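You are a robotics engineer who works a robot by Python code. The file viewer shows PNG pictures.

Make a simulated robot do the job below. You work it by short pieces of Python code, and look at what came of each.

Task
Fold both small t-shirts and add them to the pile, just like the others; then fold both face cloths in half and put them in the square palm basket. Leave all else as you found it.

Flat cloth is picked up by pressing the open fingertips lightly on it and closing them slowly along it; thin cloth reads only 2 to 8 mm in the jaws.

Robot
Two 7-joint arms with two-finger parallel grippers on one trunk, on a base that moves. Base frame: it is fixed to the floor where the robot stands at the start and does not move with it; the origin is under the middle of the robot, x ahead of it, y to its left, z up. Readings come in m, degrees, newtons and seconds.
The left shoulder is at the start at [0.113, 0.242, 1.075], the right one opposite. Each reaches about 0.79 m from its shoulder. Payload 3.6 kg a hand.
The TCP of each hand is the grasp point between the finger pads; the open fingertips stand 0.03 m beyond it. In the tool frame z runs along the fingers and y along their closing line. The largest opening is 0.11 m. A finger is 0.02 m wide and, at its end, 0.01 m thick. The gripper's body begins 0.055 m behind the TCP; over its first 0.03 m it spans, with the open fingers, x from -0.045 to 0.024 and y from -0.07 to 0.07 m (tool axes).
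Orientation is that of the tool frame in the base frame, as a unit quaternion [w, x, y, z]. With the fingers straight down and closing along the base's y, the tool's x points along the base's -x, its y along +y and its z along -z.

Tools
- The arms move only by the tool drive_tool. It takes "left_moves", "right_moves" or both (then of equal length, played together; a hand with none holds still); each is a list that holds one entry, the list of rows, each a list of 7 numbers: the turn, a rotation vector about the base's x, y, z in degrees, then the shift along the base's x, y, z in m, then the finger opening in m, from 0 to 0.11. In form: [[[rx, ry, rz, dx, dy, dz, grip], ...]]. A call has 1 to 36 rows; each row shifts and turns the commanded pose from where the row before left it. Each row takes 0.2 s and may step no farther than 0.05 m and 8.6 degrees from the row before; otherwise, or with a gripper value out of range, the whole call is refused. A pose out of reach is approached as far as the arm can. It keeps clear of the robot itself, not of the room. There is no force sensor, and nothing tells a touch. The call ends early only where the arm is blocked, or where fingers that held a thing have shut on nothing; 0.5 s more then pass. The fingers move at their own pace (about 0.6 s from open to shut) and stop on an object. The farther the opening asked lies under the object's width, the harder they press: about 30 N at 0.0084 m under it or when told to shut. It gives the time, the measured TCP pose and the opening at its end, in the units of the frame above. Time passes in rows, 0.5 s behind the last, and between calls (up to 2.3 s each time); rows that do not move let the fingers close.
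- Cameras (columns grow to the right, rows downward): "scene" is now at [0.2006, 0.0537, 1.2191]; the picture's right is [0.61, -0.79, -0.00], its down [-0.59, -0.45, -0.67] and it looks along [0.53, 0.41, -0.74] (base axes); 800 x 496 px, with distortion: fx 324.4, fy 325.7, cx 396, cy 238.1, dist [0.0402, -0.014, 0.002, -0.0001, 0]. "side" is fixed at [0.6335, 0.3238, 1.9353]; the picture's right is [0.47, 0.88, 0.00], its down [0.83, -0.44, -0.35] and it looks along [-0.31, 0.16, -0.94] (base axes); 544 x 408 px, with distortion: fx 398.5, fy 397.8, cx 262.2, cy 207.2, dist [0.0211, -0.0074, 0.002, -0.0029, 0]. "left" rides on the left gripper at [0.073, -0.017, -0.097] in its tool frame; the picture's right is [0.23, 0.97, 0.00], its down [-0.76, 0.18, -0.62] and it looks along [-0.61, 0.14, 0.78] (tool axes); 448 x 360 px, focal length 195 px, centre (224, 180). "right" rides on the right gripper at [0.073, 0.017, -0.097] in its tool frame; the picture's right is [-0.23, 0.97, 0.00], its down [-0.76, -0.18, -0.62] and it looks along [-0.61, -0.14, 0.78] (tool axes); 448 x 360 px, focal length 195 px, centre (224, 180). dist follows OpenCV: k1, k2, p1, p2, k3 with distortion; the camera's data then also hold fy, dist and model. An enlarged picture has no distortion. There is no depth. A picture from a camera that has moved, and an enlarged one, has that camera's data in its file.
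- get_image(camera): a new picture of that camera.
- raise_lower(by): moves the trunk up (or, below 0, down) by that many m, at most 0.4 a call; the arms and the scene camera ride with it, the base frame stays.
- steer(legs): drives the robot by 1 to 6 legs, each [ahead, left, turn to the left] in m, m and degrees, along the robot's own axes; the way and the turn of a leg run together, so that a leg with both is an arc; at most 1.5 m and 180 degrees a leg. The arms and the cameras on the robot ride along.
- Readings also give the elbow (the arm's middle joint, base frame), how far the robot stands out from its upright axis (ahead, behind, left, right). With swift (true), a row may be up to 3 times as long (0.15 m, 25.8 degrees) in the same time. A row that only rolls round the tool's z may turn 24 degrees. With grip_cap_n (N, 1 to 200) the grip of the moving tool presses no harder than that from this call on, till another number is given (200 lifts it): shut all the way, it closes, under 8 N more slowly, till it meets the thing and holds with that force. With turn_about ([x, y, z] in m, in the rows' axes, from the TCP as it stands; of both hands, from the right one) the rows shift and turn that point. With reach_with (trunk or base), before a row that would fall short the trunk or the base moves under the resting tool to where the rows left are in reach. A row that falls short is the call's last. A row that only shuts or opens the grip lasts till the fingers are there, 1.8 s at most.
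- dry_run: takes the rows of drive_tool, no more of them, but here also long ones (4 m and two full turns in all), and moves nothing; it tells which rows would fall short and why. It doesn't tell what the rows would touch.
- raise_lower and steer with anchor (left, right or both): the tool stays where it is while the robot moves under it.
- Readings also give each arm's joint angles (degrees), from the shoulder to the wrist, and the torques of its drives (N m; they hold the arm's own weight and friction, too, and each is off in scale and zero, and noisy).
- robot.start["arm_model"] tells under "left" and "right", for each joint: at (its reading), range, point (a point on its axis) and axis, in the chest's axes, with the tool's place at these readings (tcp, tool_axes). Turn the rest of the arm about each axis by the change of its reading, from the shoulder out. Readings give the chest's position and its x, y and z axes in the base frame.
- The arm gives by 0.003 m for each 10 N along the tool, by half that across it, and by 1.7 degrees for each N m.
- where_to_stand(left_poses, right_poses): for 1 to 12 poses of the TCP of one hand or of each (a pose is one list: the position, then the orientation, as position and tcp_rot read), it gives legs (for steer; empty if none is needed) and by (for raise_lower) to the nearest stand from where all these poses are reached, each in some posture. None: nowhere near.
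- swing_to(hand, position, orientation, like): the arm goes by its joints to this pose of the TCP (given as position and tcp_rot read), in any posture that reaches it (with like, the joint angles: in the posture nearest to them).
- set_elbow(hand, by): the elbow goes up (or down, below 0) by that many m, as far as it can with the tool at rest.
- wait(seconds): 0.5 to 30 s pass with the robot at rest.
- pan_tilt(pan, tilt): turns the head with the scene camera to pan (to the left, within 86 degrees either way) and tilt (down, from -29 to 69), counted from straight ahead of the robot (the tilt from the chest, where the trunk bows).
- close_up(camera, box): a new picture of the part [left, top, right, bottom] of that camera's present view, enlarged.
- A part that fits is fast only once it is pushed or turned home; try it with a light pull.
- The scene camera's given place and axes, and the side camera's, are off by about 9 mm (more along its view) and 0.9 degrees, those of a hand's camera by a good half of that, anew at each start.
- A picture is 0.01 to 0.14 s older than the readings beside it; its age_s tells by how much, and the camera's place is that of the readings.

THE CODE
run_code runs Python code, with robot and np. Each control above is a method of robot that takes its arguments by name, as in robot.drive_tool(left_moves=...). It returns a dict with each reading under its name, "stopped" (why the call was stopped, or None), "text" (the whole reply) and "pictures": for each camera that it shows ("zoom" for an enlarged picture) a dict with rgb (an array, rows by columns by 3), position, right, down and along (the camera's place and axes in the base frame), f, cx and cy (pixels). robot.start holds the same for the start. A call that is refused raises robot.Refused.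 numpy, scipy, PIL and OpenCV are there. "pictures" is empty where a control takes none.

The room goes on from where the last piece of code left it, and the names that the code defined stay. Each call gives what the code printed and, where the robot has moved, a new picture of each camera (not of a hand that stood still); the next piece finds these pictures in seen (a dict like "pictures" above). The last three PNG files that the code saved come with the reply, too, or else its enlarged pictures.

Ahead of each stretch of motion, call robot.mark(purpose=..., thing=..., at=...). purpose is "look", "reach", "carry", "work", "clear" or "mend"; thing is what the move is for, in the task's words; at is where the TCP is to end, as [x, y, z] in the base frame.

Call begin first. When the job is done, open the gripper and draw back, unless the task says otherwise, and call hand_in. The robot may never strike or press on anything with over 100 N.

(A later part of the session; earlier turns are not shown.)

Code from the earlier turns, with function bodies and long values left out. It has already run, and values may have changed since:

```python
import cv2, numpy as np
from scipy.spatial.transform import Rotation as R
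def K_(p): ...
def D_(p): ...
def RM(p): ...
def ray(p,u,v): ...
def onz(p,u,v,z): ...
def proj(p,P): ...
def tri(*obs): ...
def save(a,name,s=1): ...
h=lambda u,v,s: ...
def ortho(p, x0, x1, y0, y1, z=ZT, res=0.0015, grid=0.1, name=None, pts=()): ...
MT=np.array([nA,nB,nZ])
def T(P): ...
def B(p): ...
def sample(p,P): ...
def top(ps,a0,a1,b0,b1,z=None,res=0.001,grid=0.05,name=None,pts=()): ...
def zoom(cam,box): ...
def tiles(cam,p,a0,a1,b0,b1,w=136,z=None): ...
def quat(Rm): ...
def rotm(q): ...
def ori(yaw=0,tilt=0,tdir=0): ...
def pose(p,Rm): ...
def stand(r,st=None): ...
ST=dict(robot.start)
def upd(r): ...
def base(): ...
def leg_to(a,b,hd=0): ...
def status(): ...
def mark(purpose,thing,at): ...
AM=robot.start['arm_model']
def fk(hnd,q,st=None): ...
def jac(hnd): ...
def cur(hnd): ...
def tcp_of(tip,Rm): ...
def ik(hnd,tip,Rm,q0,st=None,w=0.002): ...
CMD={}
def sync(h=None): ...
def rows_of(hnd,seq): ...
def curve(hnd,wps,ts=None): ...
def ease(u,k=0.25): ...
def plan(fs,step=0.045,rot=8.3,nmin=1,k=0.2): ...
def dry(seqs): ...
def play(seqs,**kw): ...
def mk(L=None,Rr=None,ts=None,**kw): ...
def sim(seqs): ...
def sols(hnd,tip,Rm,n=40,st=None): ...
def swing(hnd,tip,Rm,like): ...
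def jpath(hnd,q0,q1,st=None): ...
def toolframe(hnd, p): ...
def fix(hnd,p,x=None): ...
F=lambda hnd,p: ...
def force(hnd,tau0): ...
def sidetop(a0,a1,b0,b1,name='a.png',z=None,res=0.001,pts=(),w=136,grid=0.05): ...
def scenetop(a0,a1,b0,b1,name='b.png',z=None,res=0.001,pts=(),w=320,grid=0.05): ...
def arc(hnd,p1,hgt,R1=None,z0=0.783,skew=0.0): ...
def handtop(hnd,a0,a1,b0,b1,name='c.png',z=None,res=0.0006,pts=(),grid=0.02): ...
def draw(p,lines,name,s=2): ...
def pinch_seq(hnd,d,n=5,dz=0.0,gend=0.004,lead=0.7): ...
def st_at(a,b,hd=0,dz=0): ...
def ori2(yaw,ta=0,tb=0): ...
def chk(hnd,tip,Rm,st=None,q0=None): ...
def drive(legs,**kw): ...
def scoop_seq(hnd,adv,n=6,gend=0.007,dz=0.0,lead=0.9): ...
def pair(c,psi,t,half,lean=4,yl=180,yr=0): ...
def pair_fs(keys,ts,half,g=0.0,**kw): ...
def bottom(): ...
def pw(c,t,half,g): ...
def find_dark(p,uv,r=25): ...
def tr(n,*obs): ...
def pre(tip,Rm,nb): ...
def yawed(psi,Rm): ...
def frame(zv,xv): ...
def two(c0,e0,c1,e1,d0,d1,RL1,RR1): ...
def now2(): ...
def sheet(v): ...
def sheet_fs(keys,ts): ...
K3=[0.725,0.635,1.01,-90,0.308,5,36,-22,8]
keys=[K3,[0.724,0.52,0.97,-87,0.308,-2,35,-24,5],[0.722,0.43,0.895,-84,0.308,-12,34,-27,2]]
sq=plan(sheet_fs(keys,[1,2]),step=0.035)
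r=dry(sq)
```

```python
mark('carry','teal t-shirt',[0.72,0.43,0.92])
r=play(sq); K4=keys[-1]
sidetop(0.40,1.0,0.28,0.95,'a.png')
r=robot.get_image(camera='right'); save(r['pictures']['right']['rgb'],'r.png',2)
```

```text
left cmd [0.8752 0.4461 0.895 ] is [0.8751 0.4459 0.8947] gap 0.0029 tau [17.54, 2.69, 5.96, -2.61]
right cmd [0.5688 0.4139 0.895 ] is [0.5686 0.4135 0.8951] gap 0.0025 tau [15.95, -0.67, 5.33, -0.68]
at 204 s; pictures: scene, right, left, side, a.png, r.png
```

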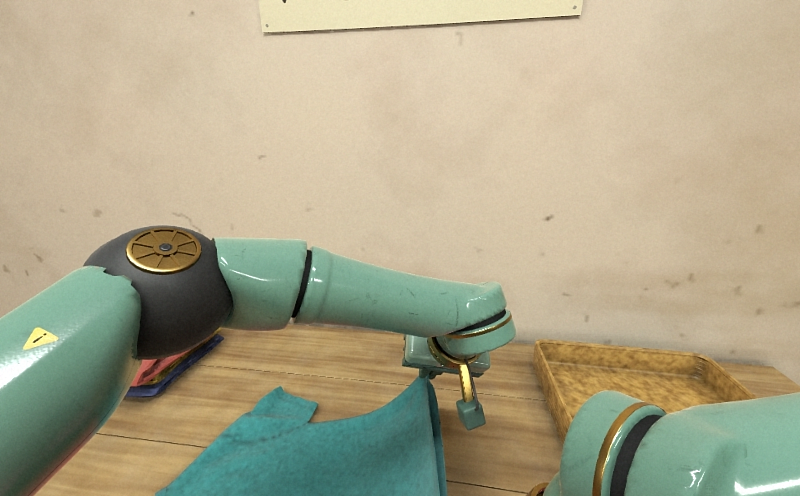

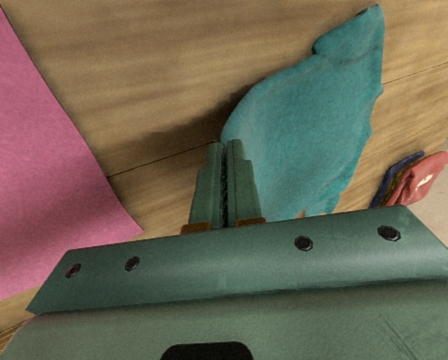

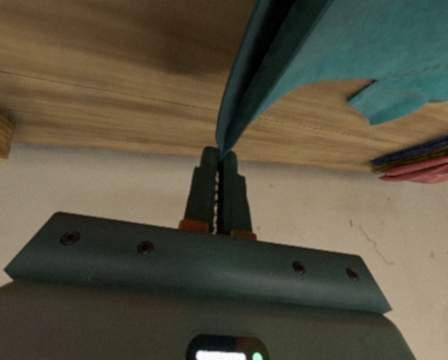

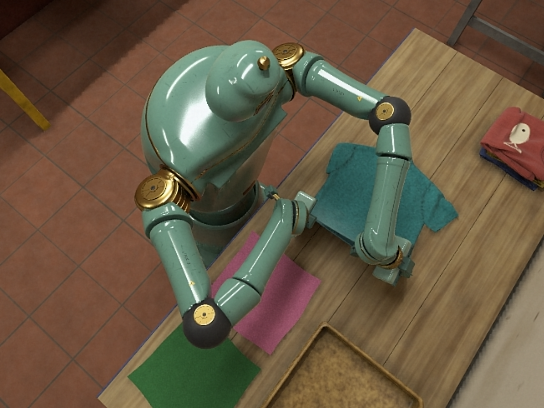

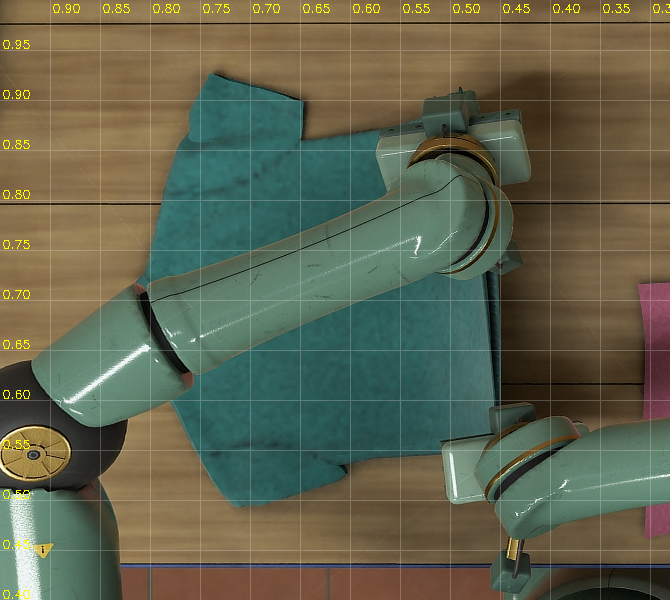

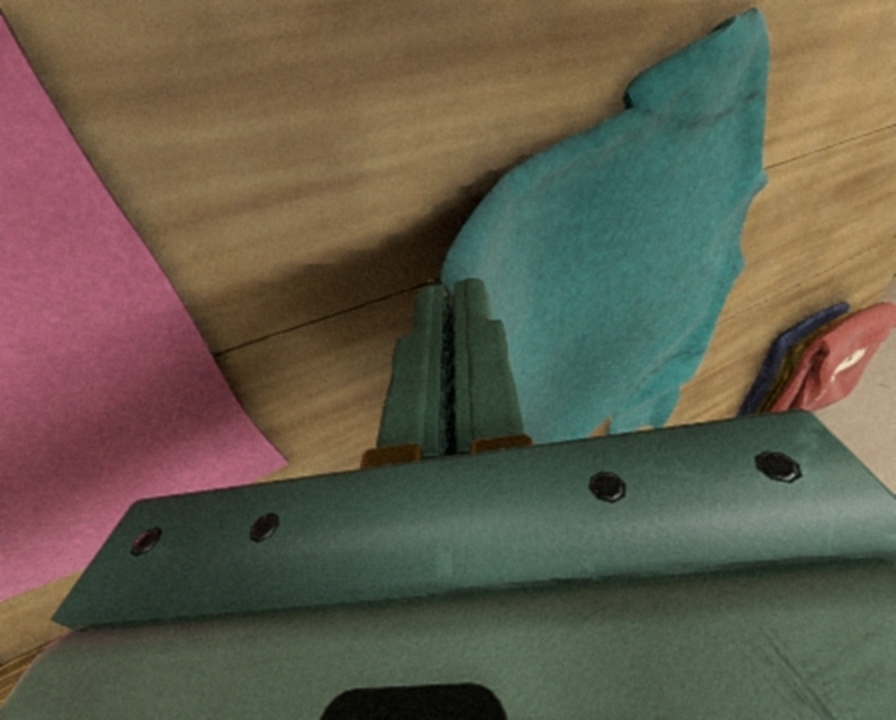

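```python
keys=[K4,[0.721,0.385,0.835,-84.5,0.310,-22,34,-30,1],[0.721,0.362,0.793,-85,0.312,-30,33,-35,0]]
sq=plan(sheet_fs(keys,[1,1.8]),step=0.03); sim(sq); r=dry(sq)
if 'every row' in r['text']:
    mark('carry','teal t-shirt',[0.72,0.37,0.82]); r=play(sq); K5=keys[-1]
    sidetop(0.40,1.0,0.28,0.95,'a.png')
    for hh in ('left','right'): save(robot.get_image(camera=hh)['pictures'][hh]['rgb'],hh+'.png',2)
```

```text
left 3 [ 112.  -20. -126.   47. -126.   93. -131.] 0.0 elbow [0.6  0.53 1.09]
left 4 [  98.  -21. -103.   38. -162.  108. -145.] 0.34 elbow [0.59 0.52 1.03]
left 5 [  96.  -21. -104.   39. -162.  106. -144.] 1.76 elbow [0.59 0.52 1.03]
left 6 [  96.  -21. -105.   39. -162.  106. -143.] 2.28 elbow [0.59 0.52 1.02]
right 3 [ 110.   44. -108.  137.   97.  -55.  102.] 0.0 elbow [ 0.56 -0.02  1.09]
right 6 [ 102.   51. -110.  135.   92.  -48.   91.] 0.0 elbow [ 0.53 -0.05  1.05]
7 rows: left hand would fall short: row 6, 7 (row 6: joint 2, 5 at its end (1 is at the shoulder); short by 0.017 m and 3.0 degrees; the last pose is in reach with the trunk moved by -0.15 m; with reach_with the robot looks for a place from which the rows are in reach)
at 204 s; pictures: scene, side
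```

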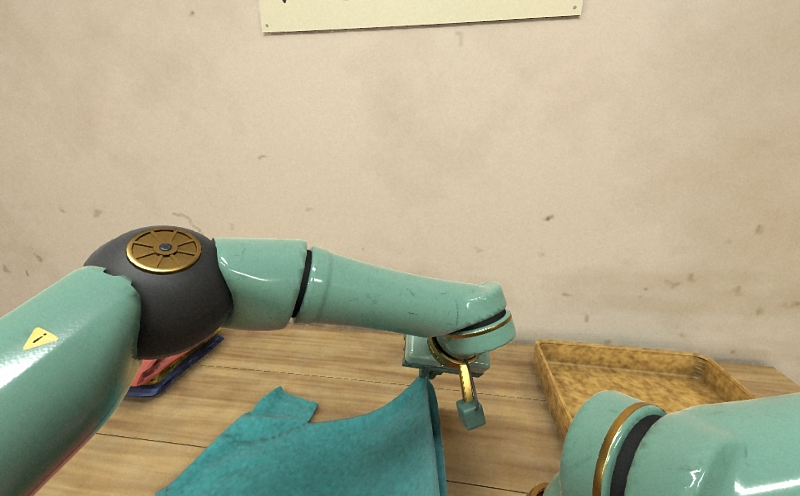

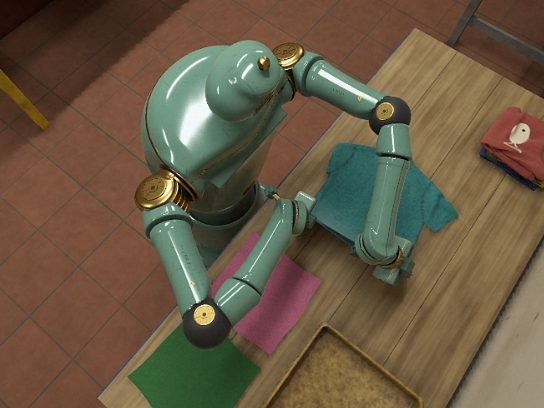

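```python
q0=np.array([112,-20,-126,47,-126,93,-131.])
for td,te in [(-10,34),(-12,38),(-15,40),(-18,42),(-20,45),(-8,38)]:
    k=[0.719,0.366,0.794,-85,0.312,td,te,-35,0]; p,Rm=sheet(k)[0]; print(td,te,end=' '); chk('left',p.round(3),Rm,None,q0)
```

```text
-10 34 left [0.874 0.38  0.794] [ 109.  -13. -120.   57. -130.   81. -118.] err 0.0 elbow [0.62 0.56 1.08]
-12 38 left [0.874 0.38  0.794] [ 109.  -14. -123.   59. -134.   82. -115.] err 0.0 elbow [0.61 0.56 1.08]
-15 40 left [0.874 0.38  0.794] [ 109.  -17. -125.   57. -135.   84. -115.] err 0.0 elbow [0.61 0.54 1.08]
-18 42 left [0.874 0.38  0.794] [ 108.  -19. -128.   54. -136.   86. -115.] err 0.0 elbow [0.6  0.53 1.07]
-20 45 left [0.874 0.38  0.794] [ 107.  -21. -129.   54. -139.   89. -114.] err 0.0 elbow [0.6  0.52 1.07]
-8 38 left [0.874 0.38  0.794] [ 109.  -11. -121.   63. -136.   79. -111.] err 0.0 elbow [0.62 0.57 1.08]
at 204 s; pictures: none, as the robot has not moved
```

```python
keys=[K4,[0.72,0.385,0.835,-84.5,0.310,-13,35.5,-30,1],[0.72,0.363,0.794,-85,0.312,-14,37,-35,0]]
sq=plan(sheet_fs(keys,[1,1.8]),step=0.03); sim(sq); r=dry(sq)
if 'every row' in r['text']:
    mark('carry','teal t-shirt',[0.72,0.37,0.82]); r=play(sq); K5=keys[-1]
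    sidetop(0.40,1.0,0.28,0.95,'a.png')
    for hh in ('left','right'): save(robot.get_image(camera=hh)['pictures'][hh]['rgb'],hh+'.png',2)
```

```text
left 3 [ 113.  -13. -122.   60. -130.   85. -119.] 0.0 elbow [0.61 0.56 1.1 ]
left 5 [ 108.  -17. -124.   54. -132.   84. -119.] 0.0 elbow [0.61 0.54 1.08]
right 3 [ 108.   46. -109.  137.   95.  -53.  100.] 0.0 elbow [ 0.55 -0.03  1.08]
right 5 [ 102.   51. -110.  135.   91.  -48.   91.] 0.0 elbow [ 0.54 -0.05  1.05]
6 rows: every row is in reach
left cmd [0.8754 0.3766 0.794 ] is [0.8751 0.3764 0.7938] gap 0.0029 tau [17.76, 1.27, 4.51, -2.62]
right cmd [0.5646 0.3494 0.794 ] is [0.5647 0.349  0.7932] gap 0.0025 tau [14.3, -0.13, 4.81, 1.45]
at 206 s; pictures: scene, right, left, side, a.png, left.png, right.png
```

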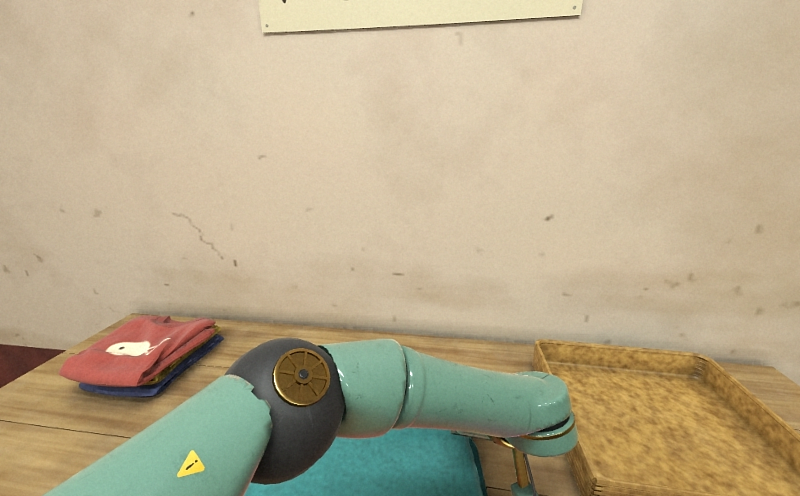

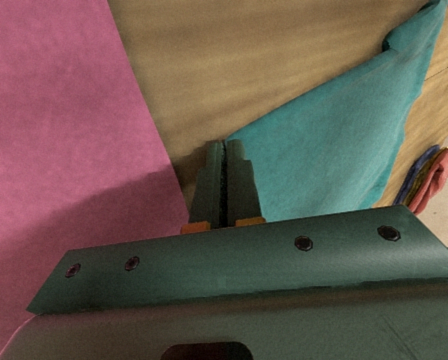

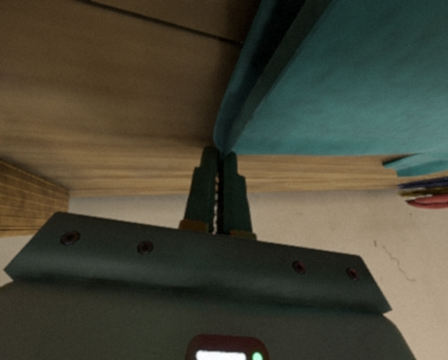

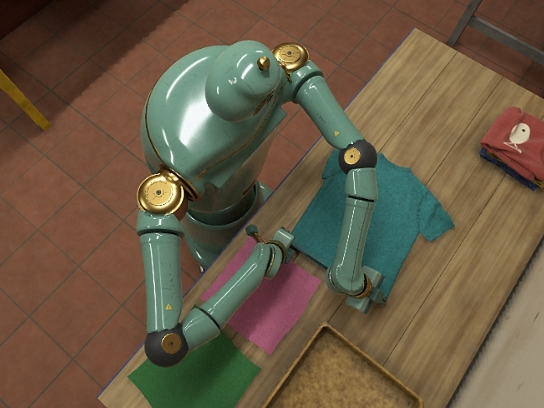

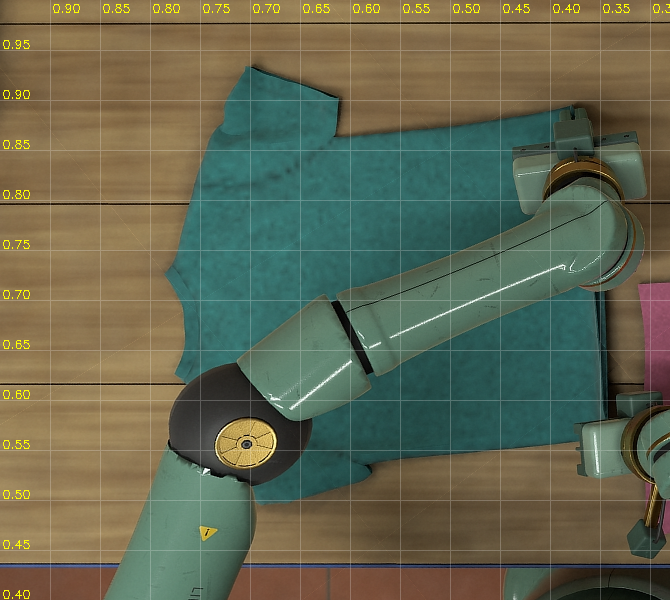

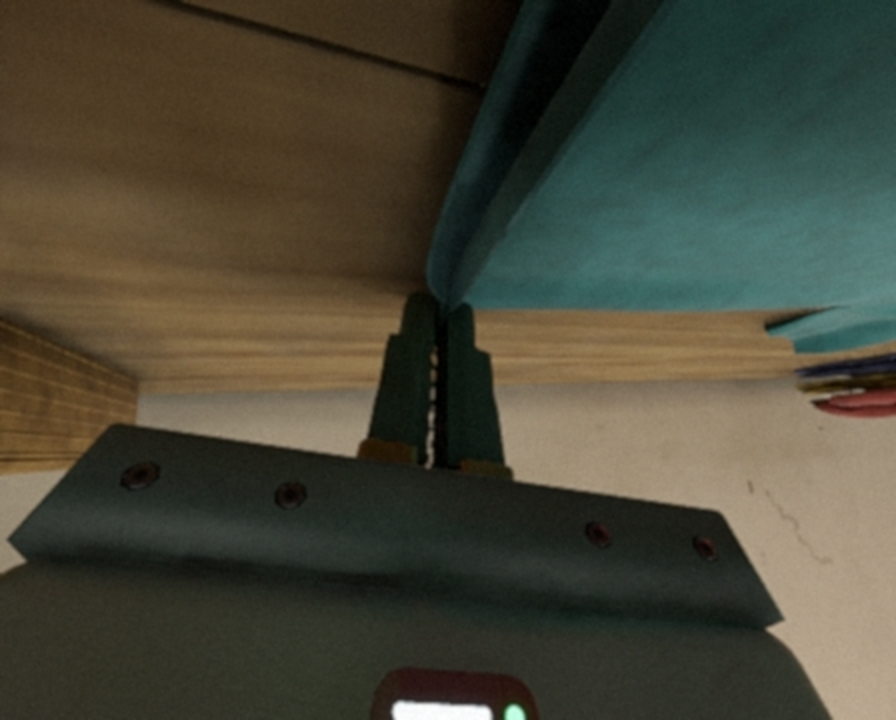

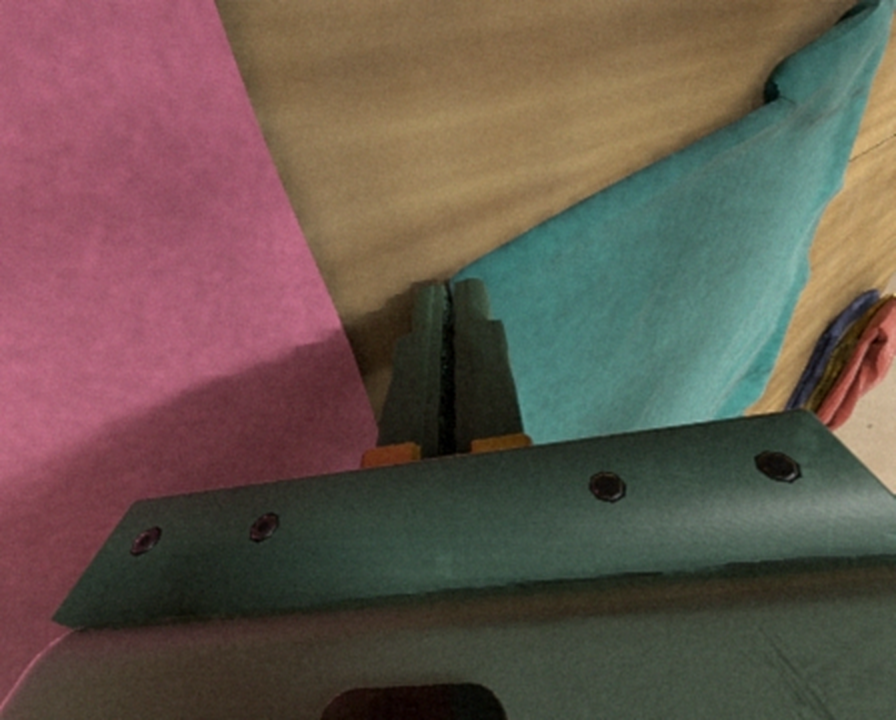

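```python
pl,Rl,_=CMD['left'];pr,Rr_,_=CMD['right'];pl=np.array(pl);pr=np.array(pr)
SK=5.7
sq0={'left':[(pl+[0,0,0.001],Rl,0.012),(pl+[0,-0.002,0.002],Rl,0.024),(pl+[-0.004,-0.006,0.012],Rl,0.03)],
     'right':[(pr+[0,0,0.001],Rr_,0.012),(pr+[0,-0.003,0.003],Rr_,0.022),(pr+[0,-0.012,0.012],Rr_,0.028)]}
save_cmd={k:list(v) for k,v in CMD.items()}
for hh in sq0: CMD[hh]=list(sq0[hh][-1])
sq1=mk(L=[([0.84,0.385,0.86],ori2(15,28,10),0.036),([0.70,0.50,0.92],ori2(55,10,0),0.04),([0.60,0.57,0.92],ori2(90+SK,0,0),0.04)],
       Rr=[([0.57,0.31,0.85],ori2(15,0,25),0.03),([0.585,0.28,0.90],ori2(55,0,10),0.03),([0.60,0.265,0.90],ori2(90+SK,0,0),0.03)],ts=[0.8,1.9,3])
CMD.update(save_cmd)
sq={hh:sq0[hh]+sq1[hh] for hh in sq0}
sim(sq); r=dry(sq)
```

```text
left 3 [ 110.  -17. -123.   55. -130.   85. -119.] 0.0 elbow [0.61 0.54 1.09]
left 7 [ 116.   -9. -116.   66. -126.   87. -113.] 0.0 elbow [0.62 0.58 1.12]
left 11 [ 123.   11. -106.   93. -120.   96.  -91.] 0.0 elbow [0.61 0.69 1.17]
left 15 [ 123.   33.  -98.  118. -115.  102.  -62.] 0.0 elbow [0.58 0.8  1.16]
left 19 [ 121.   43.  -94.  129. -111.  107.  -37.] 0.0 elbow [0.55 0.85 1.14]
left 21 [ 121.   45.  -94.  131. -111.  107.  -33.] 0.0 elbow [0.55 0.85 1.14]
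right 3 [ 104.   54. -109.  137.   96.  -50.   88.] 0.0 elbow [ 0.52 -0.06  1.06]
right 7 [ 113.   54. -109.  140.  104.  -60.   88.] 0.0 elbow [ 0.52 -0.06  1.1 ]
right 11 [ 123.   51. -105.  138.  122.  -76.   68.] 0.0 elbow [ 0.53 -0.05  1.14]
right 15 [ 126.   47. -103.  134.  129.  -89.   45.] 0.0 elbow [ 0.54 -0.04  1.15]
right 19 [ 124.   43. -101.  132.  132.  -98.   24.] 0.0 elbow [ 0.55 -0.02  1.15]
right 21 [ 124.   43. -101.  131.  132. -100.   21.] 0.0 elbow [ 0.55 -0.02  1.15]
22 rows: every row is in reach
at 206 s; pictures: scene, side
```

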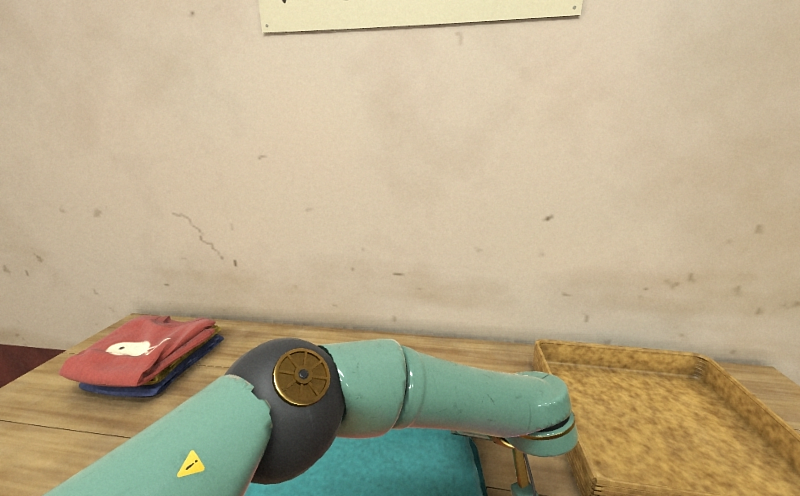

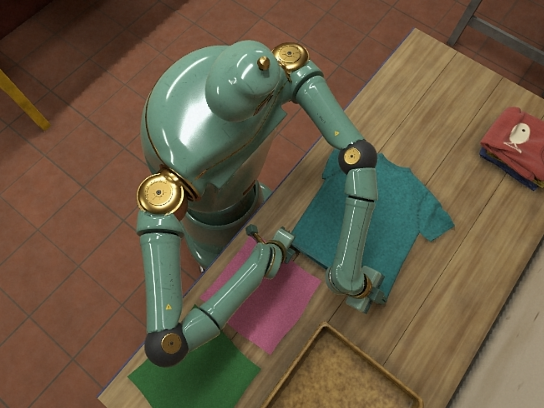

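```python
mark('clear','teal t-shirt',[0.60,0.57,0.95])
r=play(sq)
mark('reach','teal t-shirt near side',[0.57,0.67,0.95])
r=drive([leg_to(0.172,0.515,0)]); r=upd(robot.pan_tilt(pan=0,tilt=48)); status()
sidetop(0.42,1.0,0.28,0.85,'a.png'); scenetop(0.42,1.0,0.28,0.85,'b.png')
```

```text
left cmd [0.6  0.57 0.92] is [0.6002 0.5691 0.92  ] gap 0.0389 tau [12.22, -0.99, 6.18, -1.74]
right cmd [0.6   0.265 0.9  ] is [0.6003 0.2652 0.8996] gap 0.0283 tau [15.28, -0.97, 5.14, -0.94]
base [0.1738 0.5087 0.1   ]
t 213.5 base [0.1738 0.5087 0.1   ] chest [0.2646 0.5126 1.0818]
left tcp [0.5685 0.6676 0.9499] tip [0.5684 0.6675 0.9199] z [-0. -0. -1.] y [-1.  -0.1  0. ] gap 0.0389
   q [120.2, 44.6, -92.9, 130.6, -111.1, 107.9, -33.3] tau [11.88, -0.35, 6.41, -1.56, 0.06, 0.05, 0.03] elbow [0.517 0.953 1.139]
right tcp [0.5675 0.3631 0.9299] tip [0.5674 0.3632 0.8999] z [-0.  0. -1.] y [-1.  -0.1  0. ] gap 0.0283
   q [124.0, 43.0, -101.3, 131.3, 132.2, -98.9, 20.8] tau [15.6, -1.21, 5.11, -0.91, -0.01, -0.11, 0.01] elbow [0.52  0.079 1.153]
at 213 s; pictures: scene, right, left, side, a.png, b.png
```

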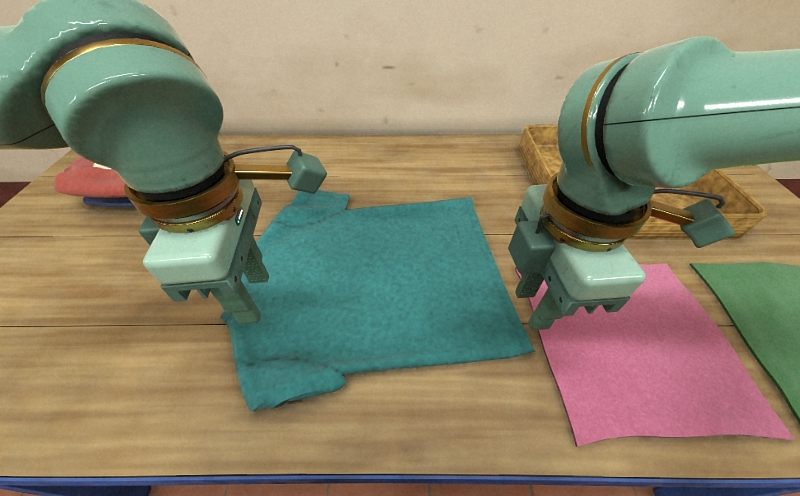

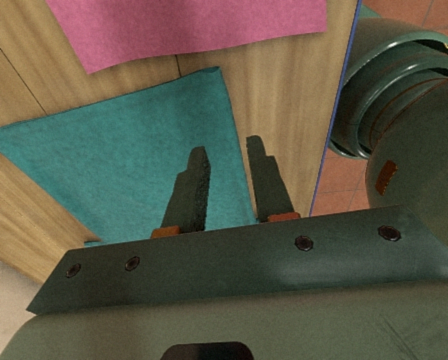

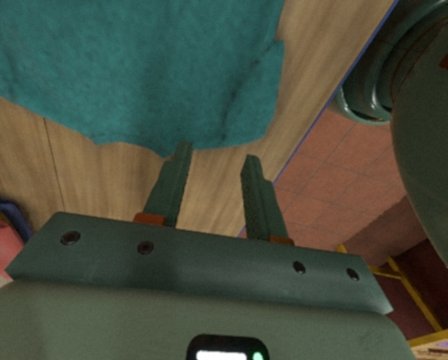

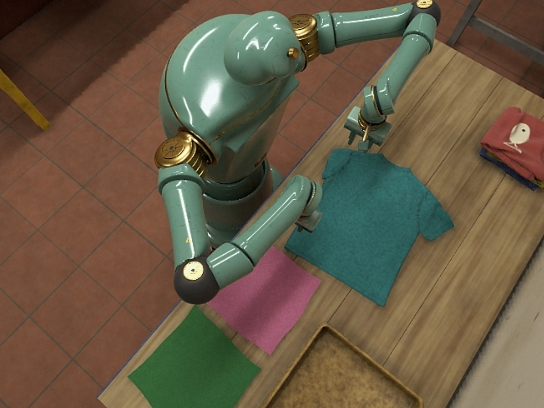

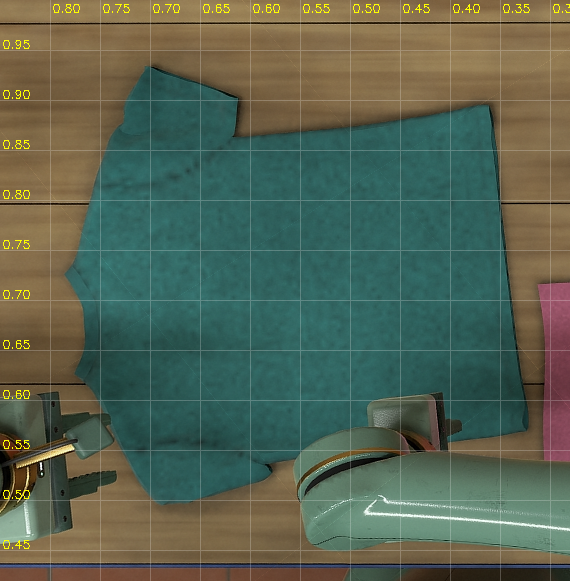

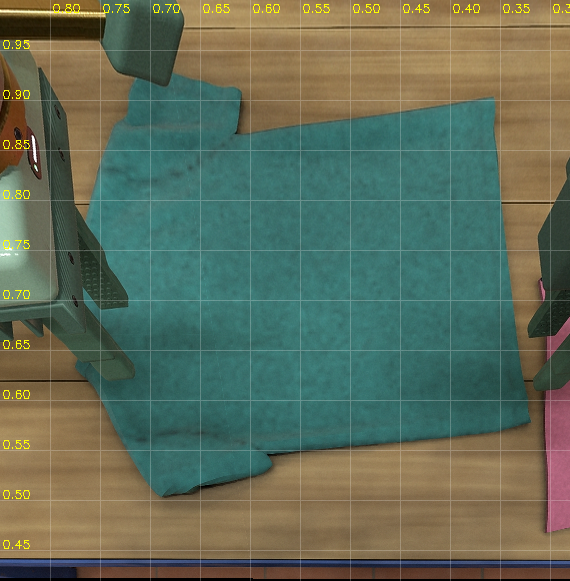

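```python
z=zoom('scene',[225,335,375,428]); save(z['rgb'],'z1.png',1.2)
z=zoom('scene',[250,170,380,250]); save(z['rgb'],'z2.png',1.2)
z=zoom('side',[390,170,475,255]); save(z['rgb'],'z3.png',1.5)
```

```text
at 213 s; pictures: z1.png, z2.png, z3.png
```

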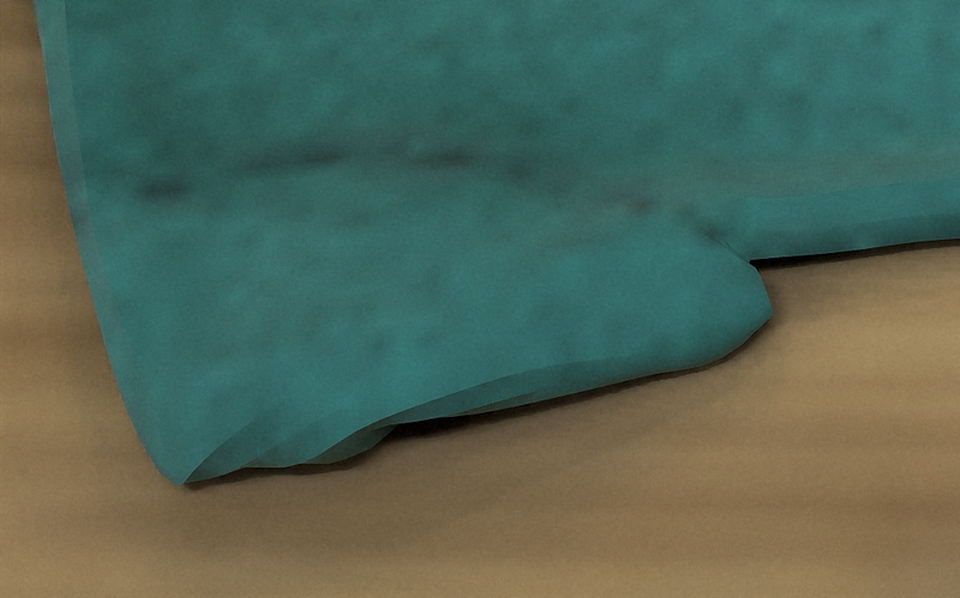

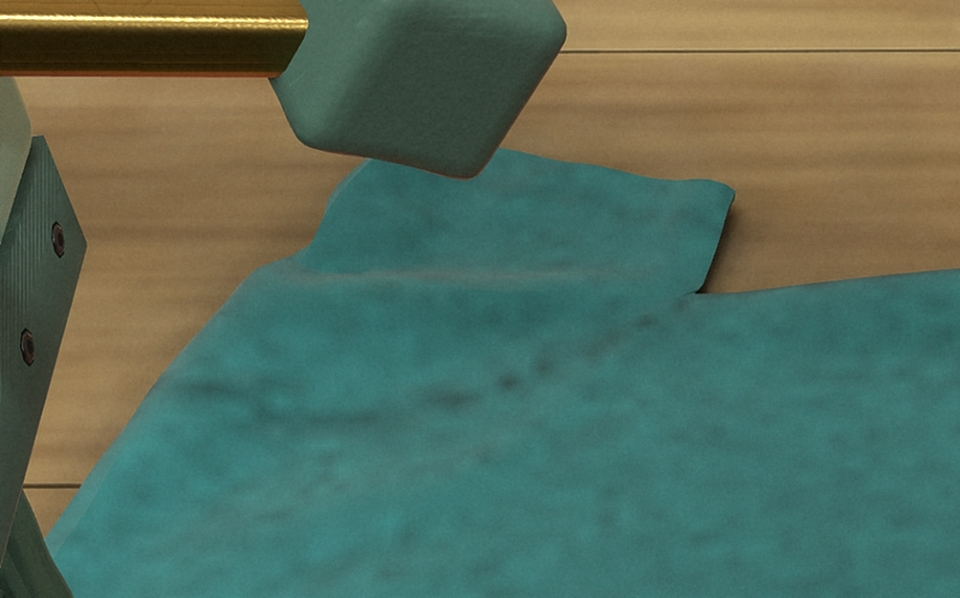

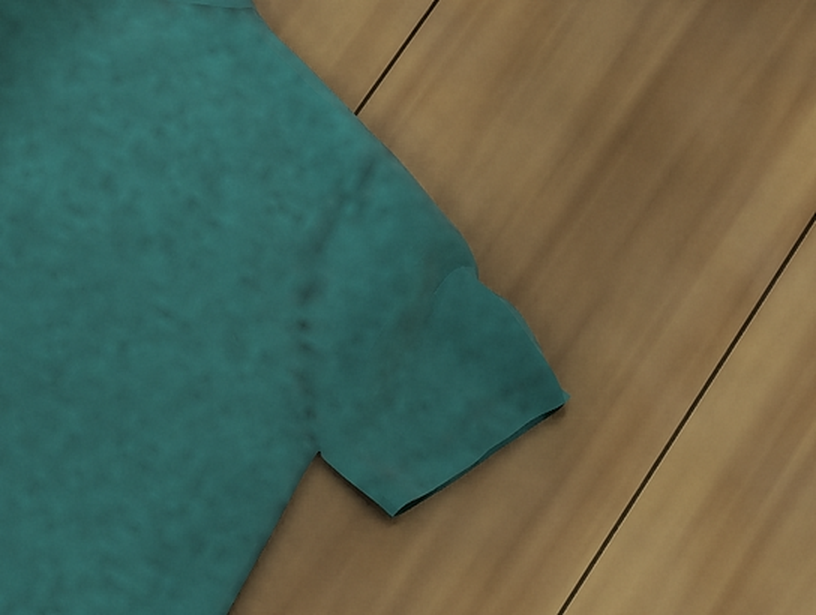

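```python
SK=7.1; O=np.array([0.734,0.341]); U=np.array([np.cos(np.radians(SK)),np.sin(np.radians(SK))]); V=np.array([-U[1],U[0]])
def S(u,v,z): return np.r_[O+u*U+v*V,z]
def Si(p): d=np.array(p[:2])-O; return np.array([d@U,d@V]).round(4)
def oriS(yaw,tu=0,tv=0): return R.from_euler('z',SK,degrees=True).as_matrix()@ori2(yaw,tu,tv)
mark('reach','teal t-shirt near sleeve and hem',S(-0.172,0.325,0.83))
sq=mk(L=[(S(-0.175,0.325,0.806),oriS(90),0.032)],Rr=[(S(-0.145,0.018,0.80),oriS(90),0.028)],step=0.04)
r=dry(sq)
if 'every row' in r['text']:
    play(sq); tau0={hh:list(ST[hh+'_joint torques']) for hh in ('left','right')}
    def fing(hh):
        p,Rm=cur(hh)[:2]; y=(MT@Rm)[:,1]; g=ST[hh+'_finger_gap']; return [p+y*g/2,p-y*g/2,p+y*(g/2+0.01),p-y*(g/2+0.01)]
    handtop('left',0.46,0.64,0.55,0.73,'c.png',z=0.787,res=0.0003,pts=[q[:2] for q in fing('left')])
    handtop('right',0.53,0.68,0.27,0.42,'d.png',z=0.782,res=0.0003,pts=[q[:2] for q in fing('right')])
    print(fing('left'),fing('right'))
```

```text
4 rows: every row is in reach
left cmd [0.5202 0.6419 0.806 ] is [0.5203 0.6416 0.8056] gap 0.0319 tau [11.25, -0.4, 6.08, 0.4]
right cmd [0.5879 0.3409 0.8   ] is [0.5875 0.3404 0.7994] gap 0.0283 tau [16.07, -0.1, 5.44, 0.58]
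[array([0.5045, 0.6396, 0.8056]), array([0.5361, 0.6436, 0.8056]), array([0.4946, 0.6384, 0.8056]), array([0.5461, 0.6448, 0.8056])] [array([0.5735, 0.3387, 0.7994]), array([0.6016, 0.3421, 0.7994]), array([0.5636, 0.3375, 0.7994]), array([0.6115, 0.3433, 0.7994])]
at 215 s; pictures: scene, right, left, side, c.png, d.png
```

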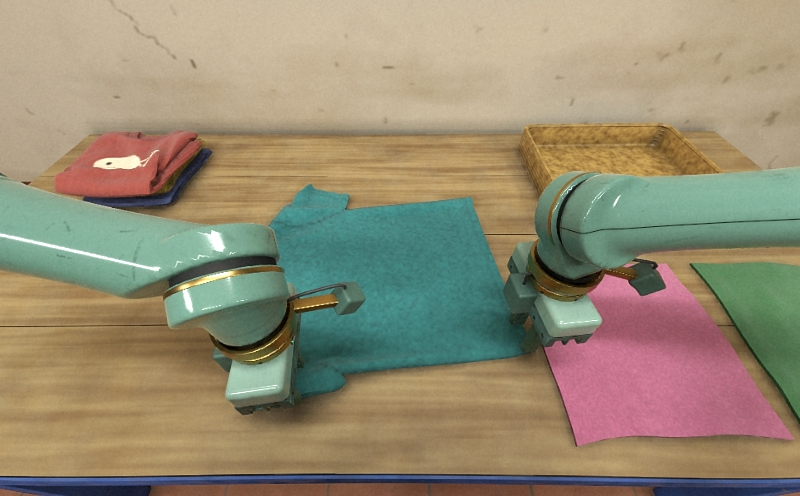

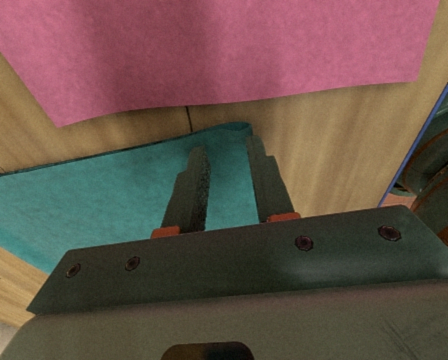

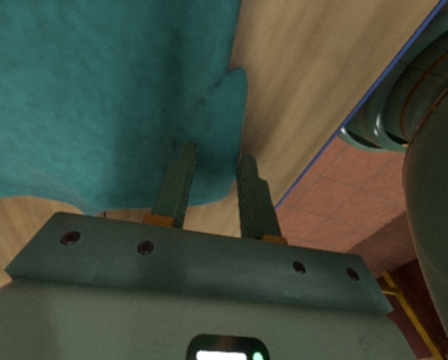

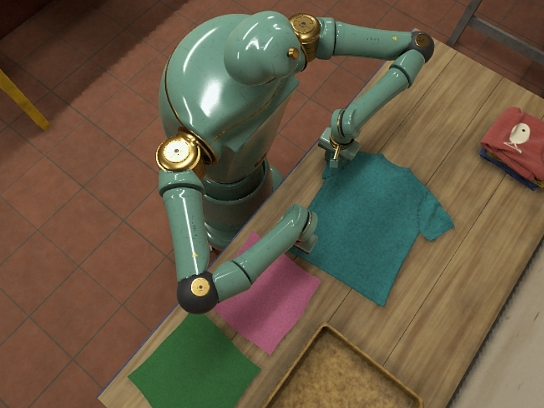

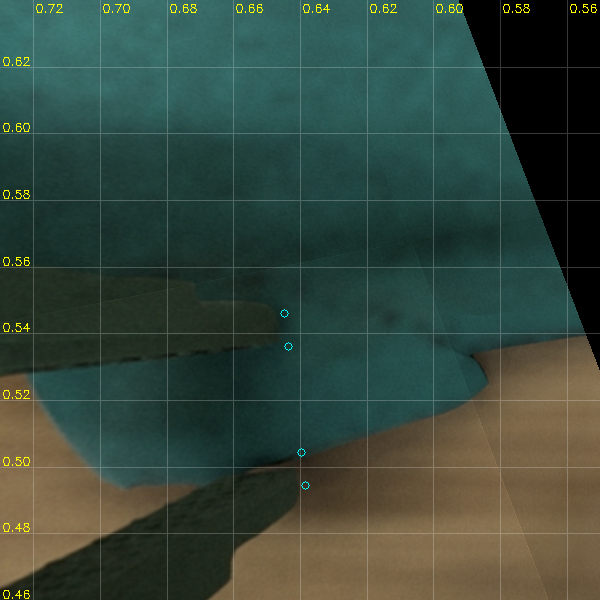

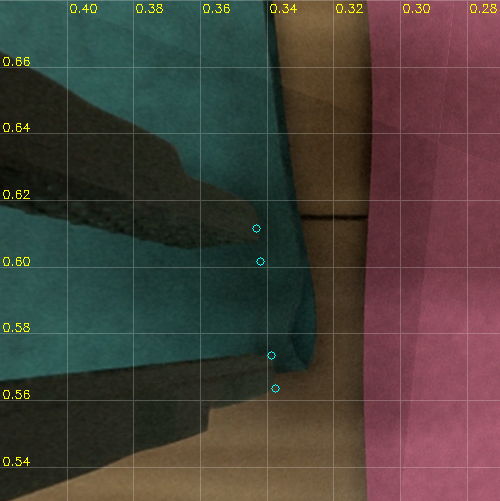

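```python
mark('reach','teal t-shirt near sleeve and hem',[0.53,0.645,0.811])
sq=mk(L=[([0.5155,0.646,0.7815],oriS(90),0.028)],Rr=[([0.5872,0.3455,0.779],oriS(90),0.028)],step=0.012)
play(sq); print([force(hh,tau0[hh]).round(1) for hh in ('left','right')])
sq={'left':pinch_seq('left',U,gend=0.007,lead=0.8),'right':pinch_seq('right',U,gend=0.004,lead=0.8)}
play(sq); print([force(hh,tau0[hh]).round(1) for hh in ('left','right')]); print(Si(CMD['left'][0]),Si(CMD['right'][0]))
for hh in ('left','right'): save(zoom(hh,[134,80,314,224])['rgb'],hh+'.png',1)
```

```text
left cmd [0.5155 0.646  0.7815] is [0.517  0.6453 0.7854] gap 0.0261 tau [7.95, -0.25, 2.52, 0.16]
right cmd [0.5872 0.3455 0.779 ] is [0.5871 0.3443 0.782 ] gap 0.0283 tau [13.74, -0.93, 3.94, 0.51]
[array([ 1.8, -1.4, 12.4]), array([-0.2, -2.8,  7.8])]
left cmd [0.5259 0.6473 0.7815] is [0.5261 0.6472 0.7855] gap 0.0043 tau [9.42, 1.12, 3.33, -0.07]
right cmd [0.5991 0.347  0.779 ] is [0.5979 0.3463 0.7821] gap 0.004 tau [13.86, 0.26, 3.84, -0.22]
[array([ 0.4, -5.8,  6.8]), array([-1.6,  0.3,  7.6])]
[-0.1686  0.3297] [-0.1331  0.0226]
at 218 s; pictures: scene, right, left, side, left.png, right.png
```

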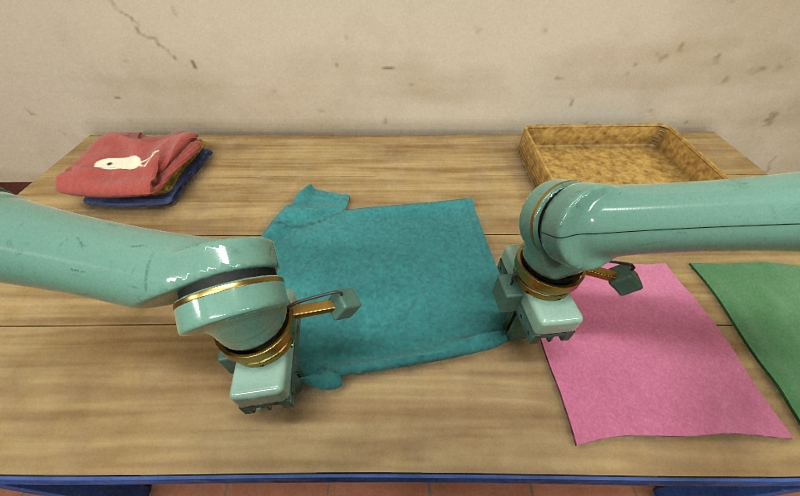

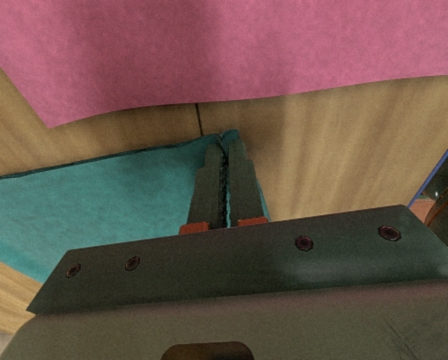

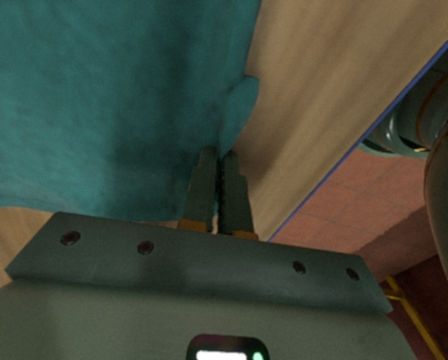

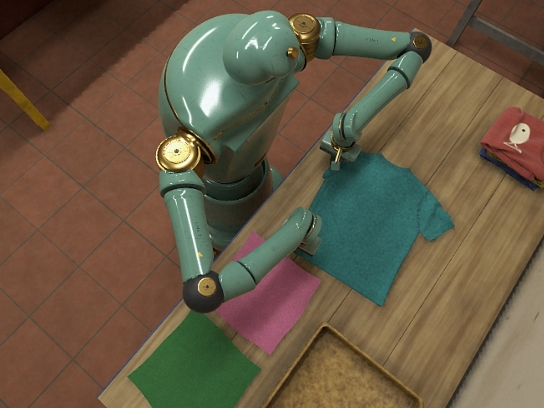

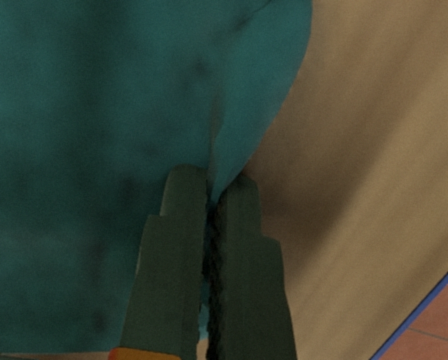

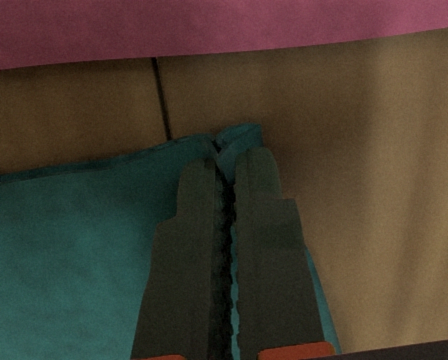

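```python
mark('work','teal t-shirt near side',S(-0.022,0.33,0.83))
fs={'left':arc('left',S(-0.022,0.3297,0.801),0.052,oriS(90,-32)),'right':arc('right',S(-0.060,0.0226,0.798),0.028,oriS(90,-30))}
sq=plan(fs,step=0.028,nmin=9); r=dry(sq)
if 'every row' in r['text']:
    play(sq)
    sidetop(0.45,0.95,0.28,0.83,'a.png'); scenetop(0.45,0.95,0.28,0.83,'b.png')
    save(robot.get_image(camera='left')['pictures']['left']['rgb'],'l.png',2)
```

```text
11 rows: every row is in reach
left cmd [0.6714 0.6655 0.801 ] is [0.673  0.666  0.8011] gap 0.004 tau [17.74, -0.3, 6.77, -0.37]
right cmd [0.6717 0.356  0.798 ] is [0.6721 0.3552 0.7979] gap 0.0034 tau [21.98, 0.26, 5.44, -0.47]
at 221 s; pictures: scene, right, left, side, a.png, b.png, l.png
```

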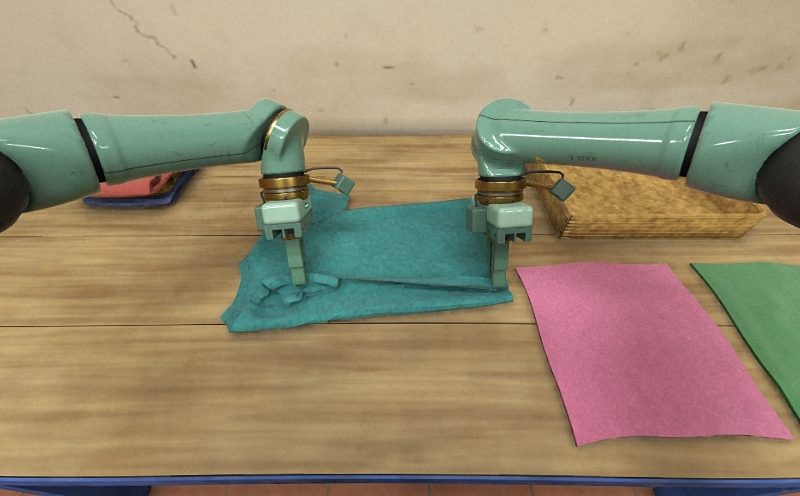

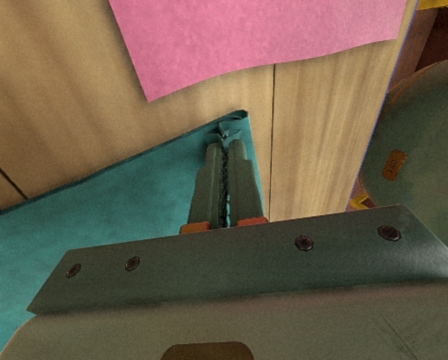

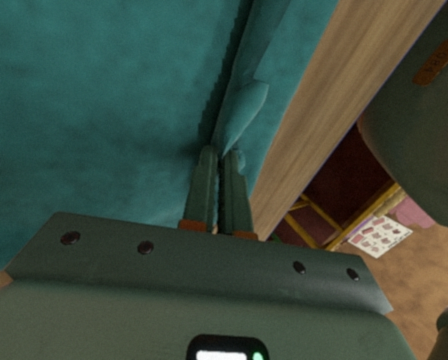

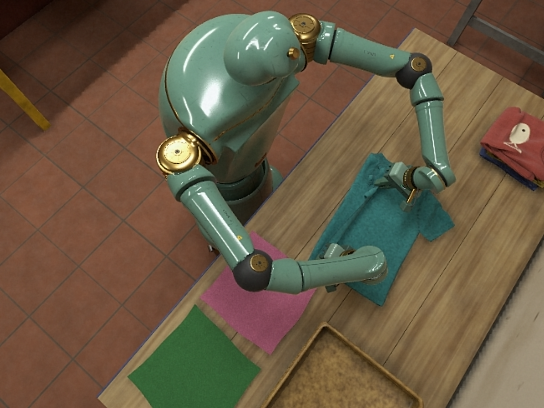

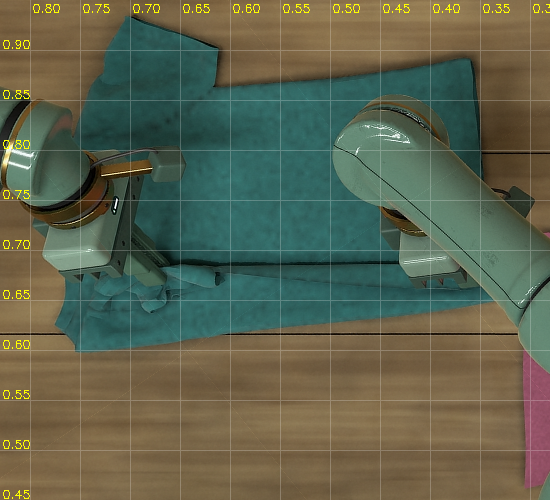

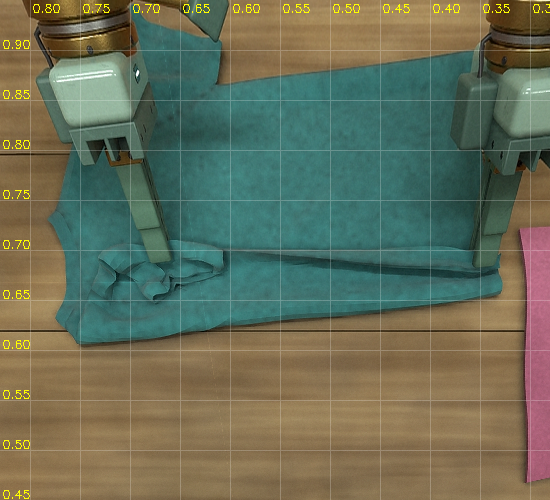

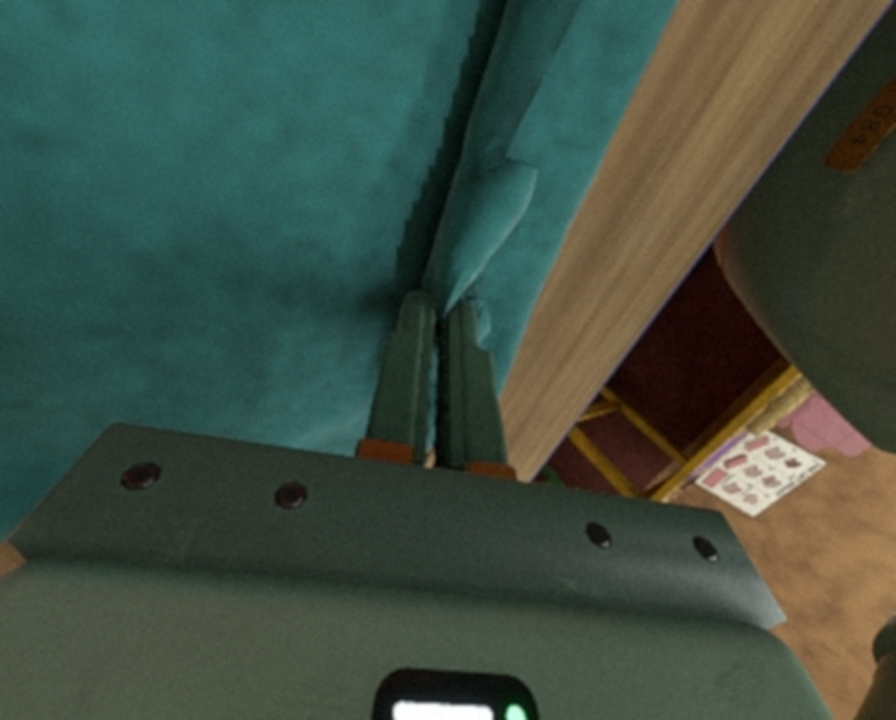

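```python
z=zoom('scene',[235,255,355,330]); save(z['rgb'],'z1.png',1.3)
z=zoom('side',[345,150,415,220]); save(z['rgb'],'z3.png',1.8)
z=zoom('scene',[440,255,530,315]); save(z['rgb'],'z2.png',1.2)
```

```text
at 221 s; pictures: z1.png, z3.png, z2.png
```

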